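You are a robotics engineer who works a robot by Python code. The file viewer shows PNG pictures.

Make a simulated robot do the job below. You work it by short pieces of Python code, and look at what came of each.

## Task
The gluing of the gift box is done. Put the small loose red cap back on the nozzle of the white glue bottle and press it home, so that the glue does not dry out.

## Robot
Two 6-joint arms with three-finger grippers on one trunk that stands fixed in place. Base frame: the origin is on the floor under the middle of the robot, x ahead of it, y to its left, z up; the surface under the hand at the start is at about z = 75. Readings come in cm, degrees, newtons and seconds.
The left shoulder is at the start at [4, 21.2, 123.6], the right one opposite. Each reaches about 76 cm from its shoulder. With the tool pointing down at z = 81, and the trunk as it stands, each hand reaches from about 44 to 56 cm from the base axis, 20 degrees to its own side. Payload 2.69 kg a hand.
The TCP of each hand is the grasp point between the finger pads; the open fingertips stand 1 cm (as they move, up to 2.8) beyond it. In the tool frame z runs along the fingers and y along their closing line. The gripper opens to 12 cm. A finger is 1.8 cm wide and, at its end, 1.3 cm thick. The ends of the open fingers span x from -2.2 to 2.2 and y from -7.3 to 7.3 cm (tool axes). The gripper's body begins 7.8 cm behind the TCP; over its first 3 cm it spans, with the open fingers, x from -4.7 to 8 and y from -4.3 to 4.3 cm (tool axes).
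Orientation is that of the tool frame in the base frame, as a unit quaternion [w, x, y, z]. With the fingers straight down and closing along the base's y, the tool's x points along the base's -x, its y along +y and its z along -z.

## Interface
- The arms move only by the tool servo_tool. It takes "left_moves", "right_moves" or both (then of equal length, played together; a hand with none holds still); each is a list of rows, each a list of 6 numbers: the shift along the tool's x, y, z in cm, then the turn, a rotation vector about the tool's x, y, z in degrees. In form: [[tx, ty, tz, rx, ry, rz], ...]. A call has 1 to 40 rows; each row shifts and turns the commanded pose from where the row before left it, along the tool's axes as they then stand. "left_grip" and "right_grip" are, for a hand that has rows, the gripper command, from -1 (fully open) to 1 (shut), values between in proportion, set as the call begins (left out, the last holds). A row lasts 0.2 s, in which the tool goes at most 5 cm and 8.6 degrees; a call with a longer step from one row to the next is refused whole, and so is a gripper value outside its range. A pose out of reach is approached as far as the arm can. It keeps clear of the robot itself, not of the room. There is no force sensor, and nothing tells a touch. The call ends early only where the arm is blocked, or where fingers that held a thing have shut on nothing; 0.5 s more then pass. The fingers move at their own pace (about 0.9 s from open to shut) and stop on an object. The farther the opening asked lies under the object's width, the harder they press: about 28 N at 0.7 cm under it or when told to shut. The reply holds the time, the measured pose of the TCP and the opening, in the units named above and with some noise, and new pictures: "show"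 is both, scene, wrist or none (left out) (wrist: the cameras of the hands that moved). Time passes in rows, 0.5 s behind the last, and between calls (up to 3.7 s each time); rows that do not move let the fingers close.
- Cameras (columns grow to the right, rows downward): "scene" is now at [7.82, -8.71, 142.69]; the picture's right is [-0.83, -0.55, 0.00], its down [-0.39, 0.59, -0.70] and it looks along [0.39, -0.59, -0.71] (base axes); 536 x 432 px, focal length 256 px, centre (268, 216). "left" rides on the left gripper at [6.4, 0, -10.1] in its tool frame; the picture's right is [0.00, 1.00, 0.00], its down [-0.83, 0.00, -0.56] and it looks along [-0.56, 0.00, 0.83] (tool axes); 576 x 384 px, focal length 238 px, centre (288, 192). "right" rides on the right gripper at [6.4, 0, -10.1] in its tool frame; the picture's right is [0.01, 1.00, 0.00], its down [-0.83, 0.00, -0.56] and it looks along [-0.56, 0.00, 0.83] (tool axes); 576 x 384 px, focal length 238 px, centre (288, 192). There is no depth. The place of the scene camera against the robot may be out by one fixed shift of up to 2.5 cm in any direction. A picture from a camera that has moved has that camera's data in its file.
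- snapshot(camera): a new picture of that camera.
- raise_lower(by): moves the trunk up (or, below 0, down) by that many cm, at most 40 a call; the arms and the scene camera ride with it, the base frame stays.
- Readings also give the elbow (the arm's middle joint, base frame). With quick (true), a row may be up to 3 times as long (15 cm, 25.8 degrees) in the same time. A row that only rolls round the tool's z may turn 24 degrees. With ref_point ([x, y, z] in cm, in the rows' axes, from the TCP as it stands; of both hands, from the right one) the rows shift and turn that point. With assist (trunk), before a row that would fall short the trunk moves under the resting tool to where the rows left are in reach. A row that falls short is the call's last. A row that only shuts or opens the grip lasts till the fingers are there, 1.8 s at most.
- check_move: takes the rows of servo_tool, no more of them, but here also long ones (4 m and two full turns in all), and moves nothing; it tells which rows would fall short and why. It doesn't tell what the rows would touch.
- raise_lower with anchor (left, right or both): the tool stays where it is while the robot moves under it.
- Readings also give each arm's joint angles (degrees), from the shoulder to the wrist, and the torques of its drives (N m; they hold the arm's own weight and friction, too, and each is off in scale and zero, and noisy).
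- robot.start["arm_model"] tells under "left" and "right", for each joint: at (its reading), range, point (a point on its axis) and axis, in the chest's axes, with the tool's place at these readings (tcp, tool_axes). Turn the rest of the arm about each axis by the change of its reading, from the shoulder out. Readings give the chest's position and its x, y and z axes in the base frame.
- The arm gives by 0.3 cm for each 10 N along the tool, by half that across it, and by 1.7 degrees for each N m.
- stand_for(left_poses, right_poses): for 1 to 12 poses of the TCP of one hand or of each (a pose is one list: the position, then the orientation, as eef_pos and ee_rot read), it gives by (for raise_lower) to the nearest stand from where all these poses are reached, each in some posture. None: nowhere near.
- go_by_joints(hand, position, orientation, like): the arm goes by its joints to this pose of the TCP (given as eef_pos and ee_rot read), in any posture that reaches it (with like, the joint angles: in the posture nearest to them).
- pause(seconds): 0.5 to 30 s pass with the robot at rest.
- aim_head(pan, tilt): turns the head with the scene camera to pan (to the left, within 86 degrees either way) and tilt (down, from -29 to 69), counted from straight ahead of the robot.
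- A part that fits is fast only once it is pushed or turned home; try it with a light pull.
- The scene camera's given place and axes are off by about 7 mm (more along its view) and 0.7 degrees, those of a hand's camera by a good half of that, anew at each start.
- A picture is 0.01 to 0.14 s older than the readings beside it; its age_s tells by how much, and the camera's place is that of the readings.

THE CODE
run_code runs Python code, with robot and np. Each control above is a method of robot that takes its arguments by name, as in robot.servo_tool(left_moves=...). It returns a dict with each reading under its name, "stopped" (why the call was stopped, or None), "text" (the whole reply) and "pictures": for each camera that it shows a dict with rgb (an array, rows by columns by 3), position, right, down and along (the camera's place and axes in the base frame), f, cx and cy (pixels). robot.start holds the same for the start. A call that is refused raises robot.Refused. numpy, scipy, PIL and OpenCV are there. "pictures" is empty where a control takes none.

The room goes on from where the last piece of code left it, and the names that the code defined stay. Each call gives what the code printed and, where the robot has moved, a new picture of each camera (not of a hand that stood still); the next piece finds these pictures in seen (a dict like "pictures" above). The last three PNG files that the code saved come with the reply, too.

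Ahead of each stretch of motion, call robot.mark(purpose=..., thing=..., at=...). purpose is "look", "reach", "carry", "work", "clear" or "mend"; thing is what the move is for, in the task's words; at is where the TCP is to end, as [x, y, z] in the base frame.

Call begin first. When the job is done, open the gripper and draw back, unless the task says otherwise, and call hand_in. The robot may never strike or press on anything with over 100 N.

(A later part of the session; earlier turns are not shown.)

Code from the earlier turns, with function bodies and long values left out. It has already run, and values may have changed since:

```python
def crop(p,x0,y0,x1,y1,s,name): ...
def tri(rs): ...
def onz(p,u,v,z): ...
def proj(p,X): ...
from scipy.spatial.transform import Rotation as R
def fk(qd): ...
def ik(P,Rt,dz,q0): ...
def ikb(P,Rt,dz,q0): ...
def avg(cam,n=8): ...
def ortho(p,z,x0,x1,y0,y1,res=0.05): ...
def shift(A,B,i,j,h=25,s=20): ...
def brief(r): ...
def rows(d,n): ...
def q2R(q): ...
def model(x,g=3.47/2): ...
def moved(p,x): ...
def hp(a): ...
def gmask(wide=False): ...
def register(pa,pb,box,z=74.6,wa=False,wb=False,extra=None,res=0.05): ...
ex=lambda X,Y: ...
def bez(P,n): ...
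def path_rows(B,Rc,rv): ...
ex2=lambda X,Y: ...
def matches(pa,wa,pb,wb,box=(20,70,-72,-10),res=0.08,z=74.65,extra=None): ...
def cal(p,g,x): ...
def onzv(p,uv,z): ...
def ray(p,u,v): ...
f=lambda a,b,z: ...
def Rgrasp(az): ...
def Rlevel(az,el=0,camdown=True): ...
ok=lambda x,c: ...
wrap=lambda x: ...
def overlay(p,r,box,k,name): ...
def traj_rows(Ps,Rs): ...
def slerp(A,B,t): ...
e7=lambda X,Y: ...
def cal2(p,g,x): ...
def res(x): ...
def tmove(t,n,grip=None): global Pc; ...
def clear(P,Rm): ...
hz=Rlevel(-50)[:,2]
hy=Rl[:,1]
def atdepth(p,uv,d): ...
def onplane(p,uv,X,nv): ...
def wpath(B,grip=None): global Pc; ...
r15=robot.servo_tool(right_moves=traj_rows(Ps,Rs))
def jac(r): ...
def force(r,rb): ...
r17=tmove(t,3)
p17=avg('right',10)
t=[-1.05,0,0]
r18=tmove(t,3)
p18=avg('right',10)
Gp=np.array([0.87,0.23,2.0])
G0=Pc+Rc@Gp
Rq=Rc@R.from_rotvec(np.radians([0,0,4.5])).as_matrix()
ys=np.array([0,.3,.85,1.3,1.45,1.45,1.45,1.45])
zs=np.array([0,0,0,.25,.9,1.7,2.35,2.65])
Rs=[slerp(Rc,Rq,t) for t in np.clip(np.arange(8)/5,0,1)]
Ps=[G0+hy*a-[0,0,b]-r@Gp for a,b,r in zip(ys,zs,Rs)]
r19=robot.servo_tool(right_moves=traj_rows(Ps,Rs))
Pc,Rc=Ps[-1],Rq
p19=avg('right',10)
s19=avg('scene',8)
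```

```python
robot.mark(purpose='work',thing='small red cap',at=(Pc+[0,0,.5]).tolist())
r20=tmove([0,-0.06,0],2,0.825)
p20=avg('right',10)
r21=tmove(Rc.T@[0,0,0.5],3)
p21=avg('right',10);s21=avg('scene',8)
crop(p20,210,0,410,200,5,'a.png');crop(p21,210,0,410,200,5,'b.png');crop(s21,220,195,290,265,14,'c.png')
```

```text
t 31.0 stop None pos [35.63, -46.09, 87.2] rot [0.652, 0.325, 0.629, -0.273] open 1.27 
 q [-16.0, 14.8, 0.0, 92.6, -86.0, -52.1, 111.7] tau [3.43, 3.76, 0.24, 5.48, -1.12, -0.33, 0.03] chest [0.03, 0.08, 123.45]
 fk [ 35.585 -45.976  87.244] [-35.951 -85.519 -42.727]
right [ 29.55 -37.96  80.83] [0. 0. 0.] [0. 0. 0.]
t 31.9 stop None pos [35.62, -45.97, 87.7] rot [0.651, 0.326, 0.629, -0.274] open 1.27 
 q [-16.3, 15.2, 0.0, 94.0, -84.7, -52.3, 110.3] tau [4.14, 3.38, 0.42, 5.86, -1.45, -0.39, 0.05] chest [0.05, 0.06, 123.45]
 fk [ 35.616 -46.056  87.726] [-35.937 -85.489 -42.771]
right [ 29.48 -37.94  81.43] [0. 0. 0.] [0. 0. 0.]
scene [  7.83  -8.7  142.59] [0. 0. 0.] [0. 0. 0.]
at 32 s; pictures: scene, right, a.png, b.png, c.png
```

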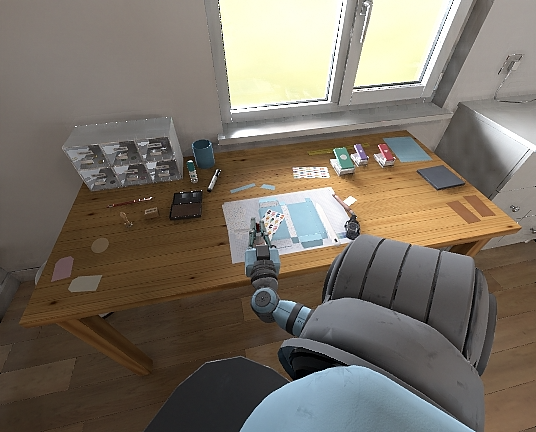

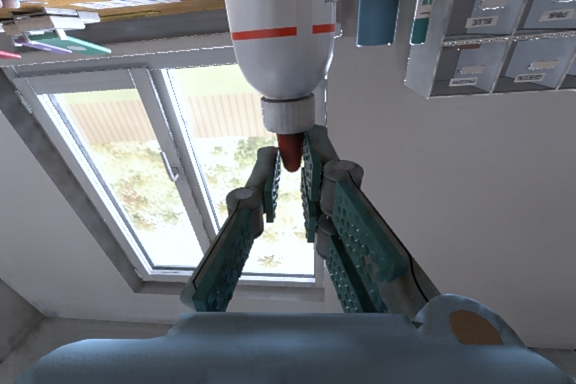

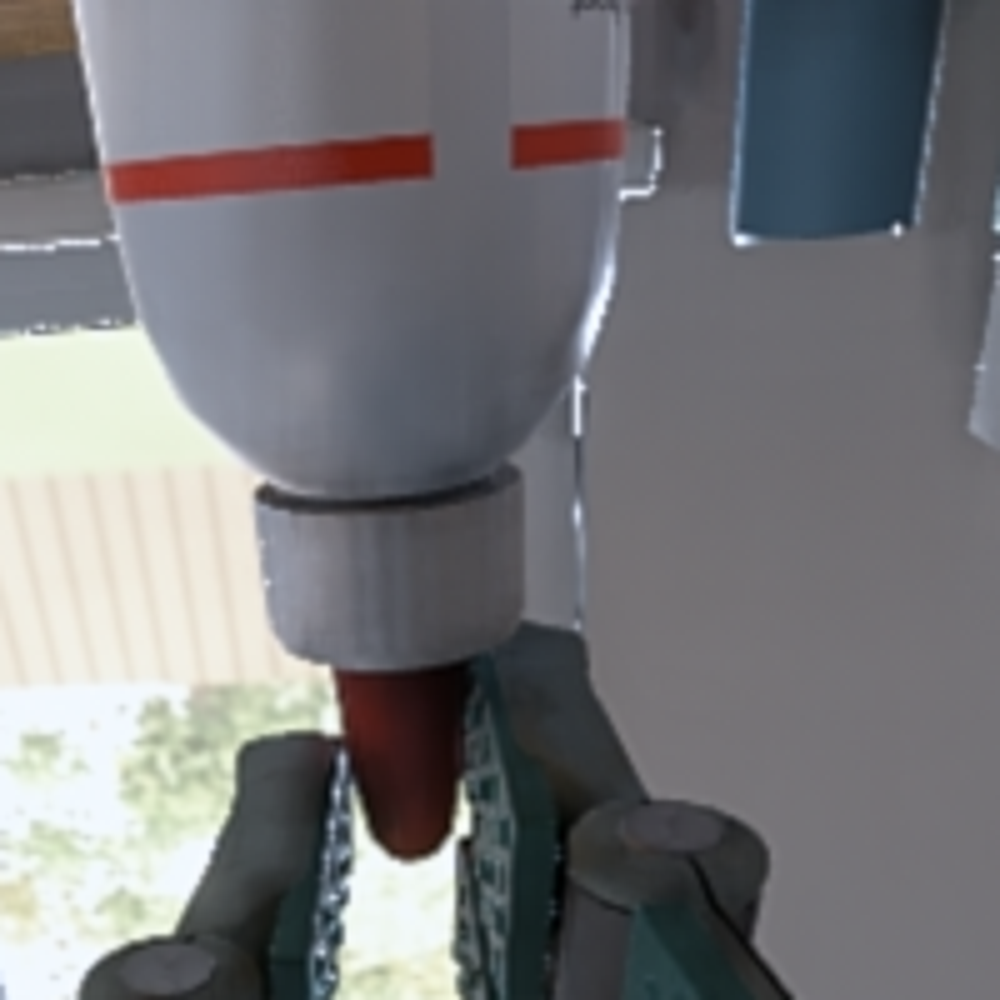

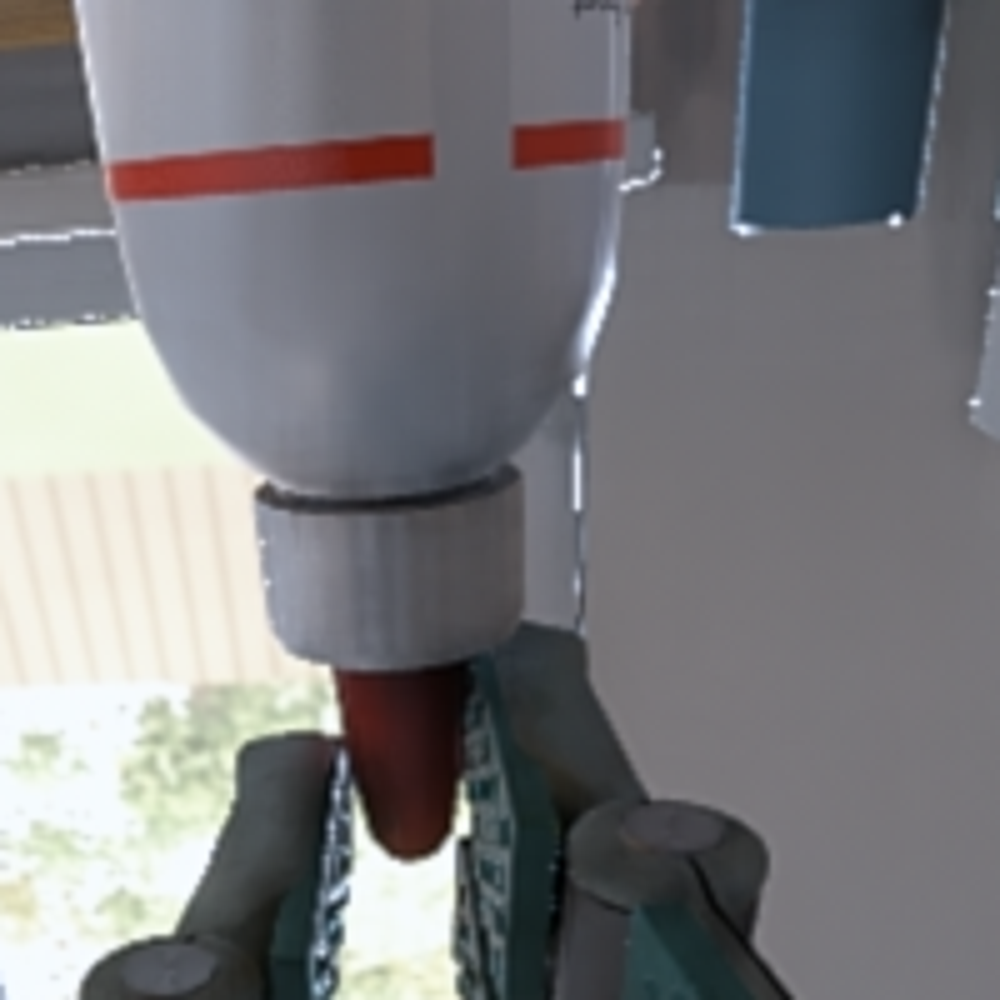

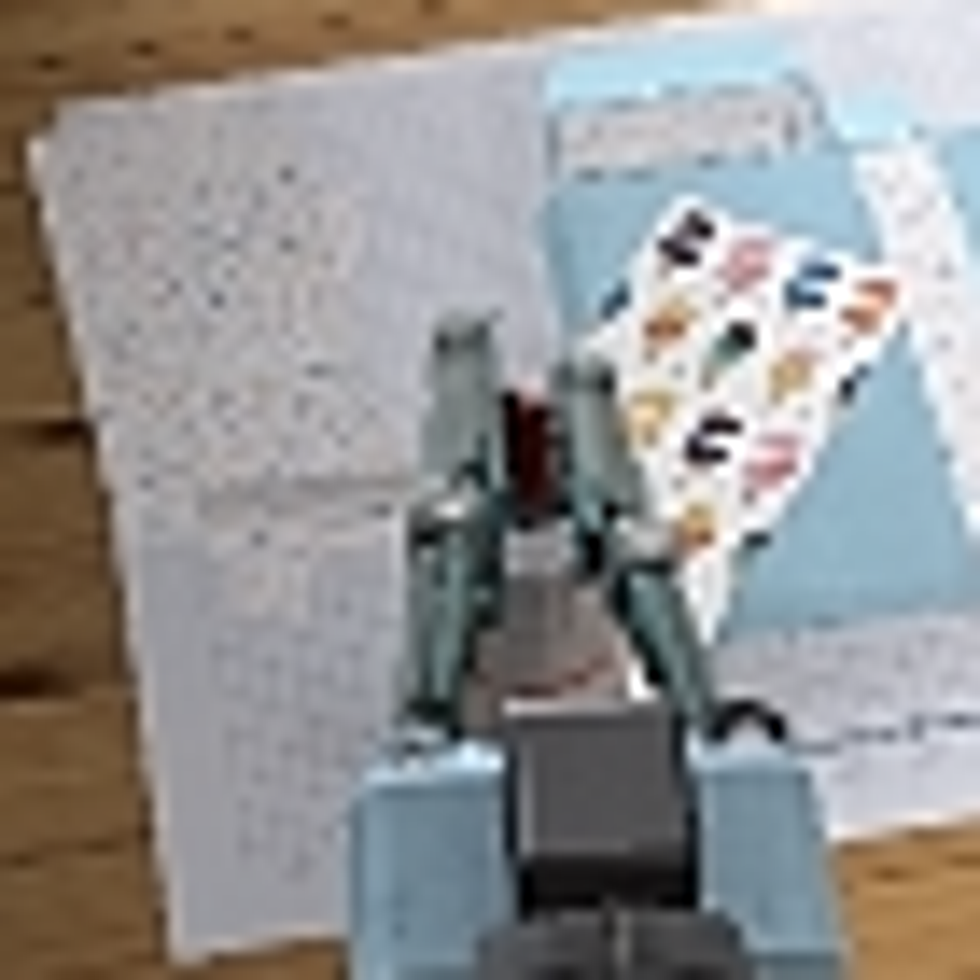

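```python
robot.mark(purpose='carry',thing='white glue bottle',at=(Pc+[0,0,-.53]).tolist())
r22=tmove(Rc.T@[0,0,-0.53],3)
d=-9*hz+[0,0,6]
robot.mark(purpose='clear',thing='small red cap',at=(Pc+d).tolist())
B=np.vstack([np.zeros((3,3)),bez([[0,0,0],-2*hz+[0,0,2],d*[.7,.7,.9],d],7)])
c=robot.check_move(right_moves=traj_rows(list(B),[Rc]*len(B)))['text'];print(c)
if 'every row' in c:
    r23=wpath(B,grip=0.0)
    p23=avg('right',8);s23=avg('scene',8)
    crop(s23,220,195,290,265,14,'a.png');crop(p23,230,0,330,90,10,'b.png')
```

```text
t 33.0 stop None pos [35.46, -45.98, 87.31] rot [0.653, 0.325, 0.628, -0.273] open 1.27 
 q [-16.1, 14.6, 0.0, 92.5, -86.6, -52.1, 112.1] tau [2.75, 3.16, 0.09, 4.38, -0.72, -0.17, 0.05] chest [-0.06, 0.13, 123.57]
 fk [ 35.428 -45.816  87.339] [-35.976 -85.704 -42.628]
every row is in reach
t 35.9 stop None pos [29.82, -39.13, 93.31] rot [0.652, 0.324, 0.628, -0.274] open 6.0 
 q [-29.8, 3.0, 0.0, 118.2, -88.8, -51.6, 96.7] tau [0.19, 1.76, 0.14, 6.27, -1.2, 0.04, 0.0] chest [-0.03, 0.1, 123.57]
 fk [ 29.718 -39.103  93.389] [-36.046 -85.677 -42.631]
 cmd [ 29.679 -39.188  93.325]
right [ 23.6  -31.06  86.77] [0. 0. 0.] [0. 0. 0.]
scene [  7.81  -8.67 142.59] [0. 0. 0.] [0. 0. 0.]
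at 36 s; pictures: scene, right, a.png, b.png
```

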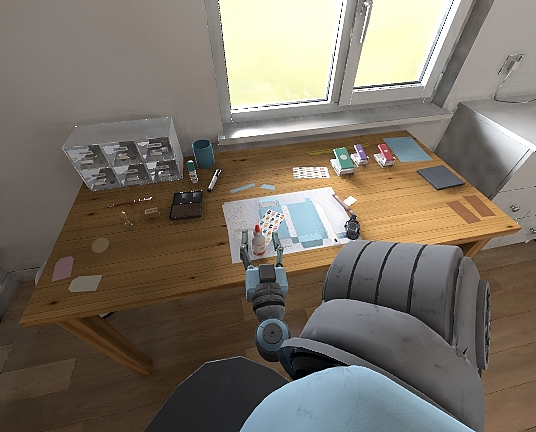

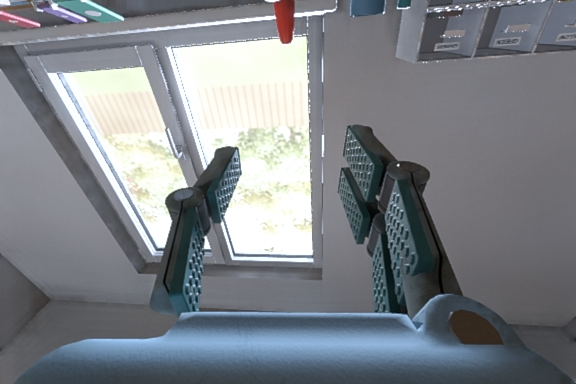

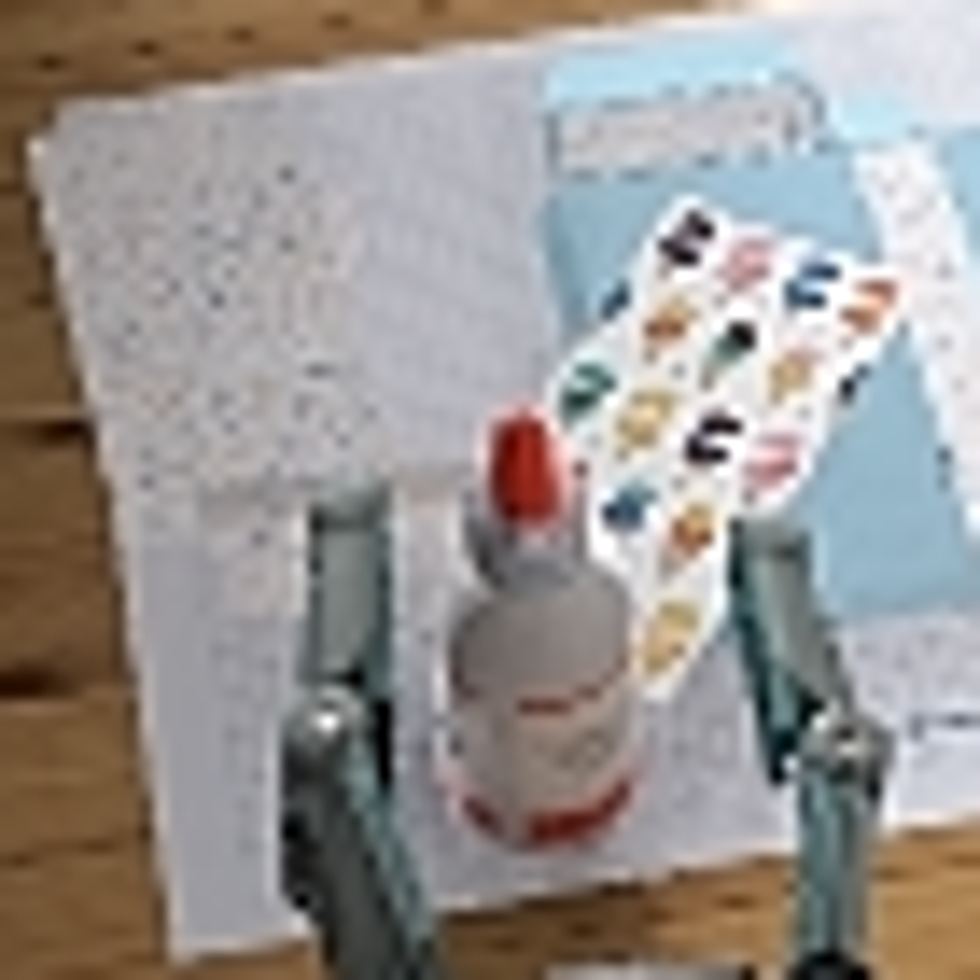

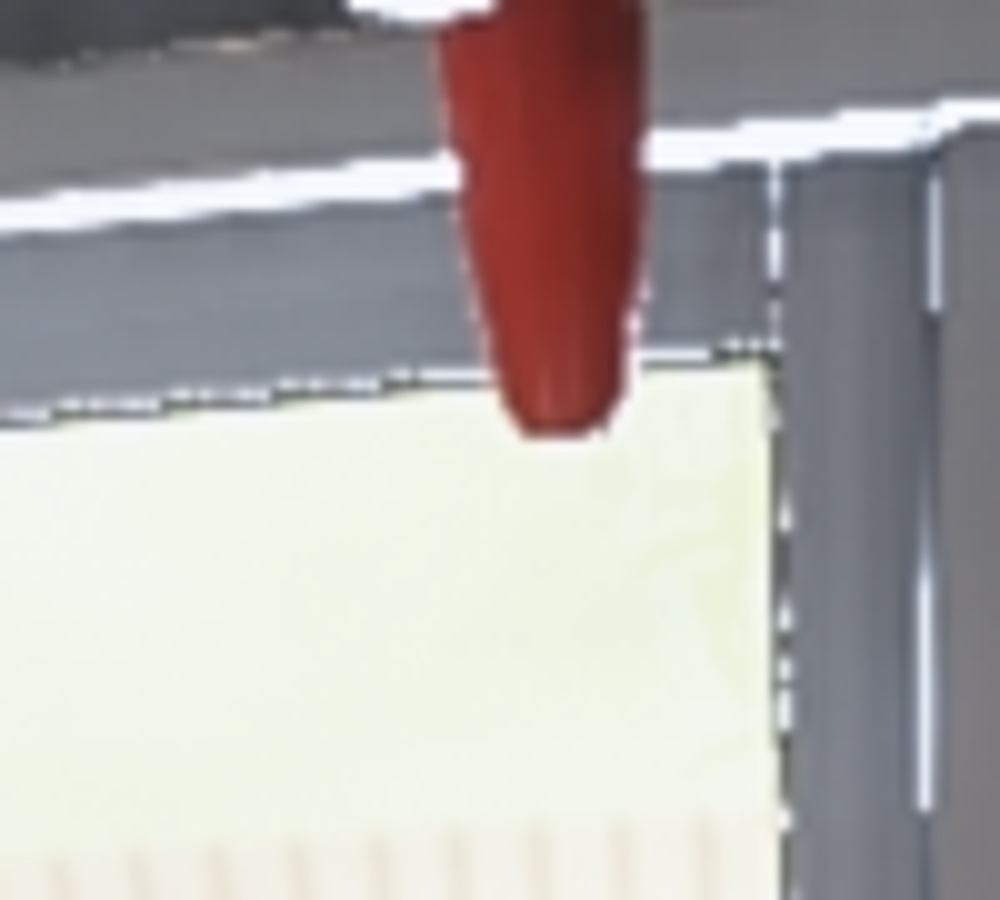

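Request:
hand_in()

```text
Handed in.
```

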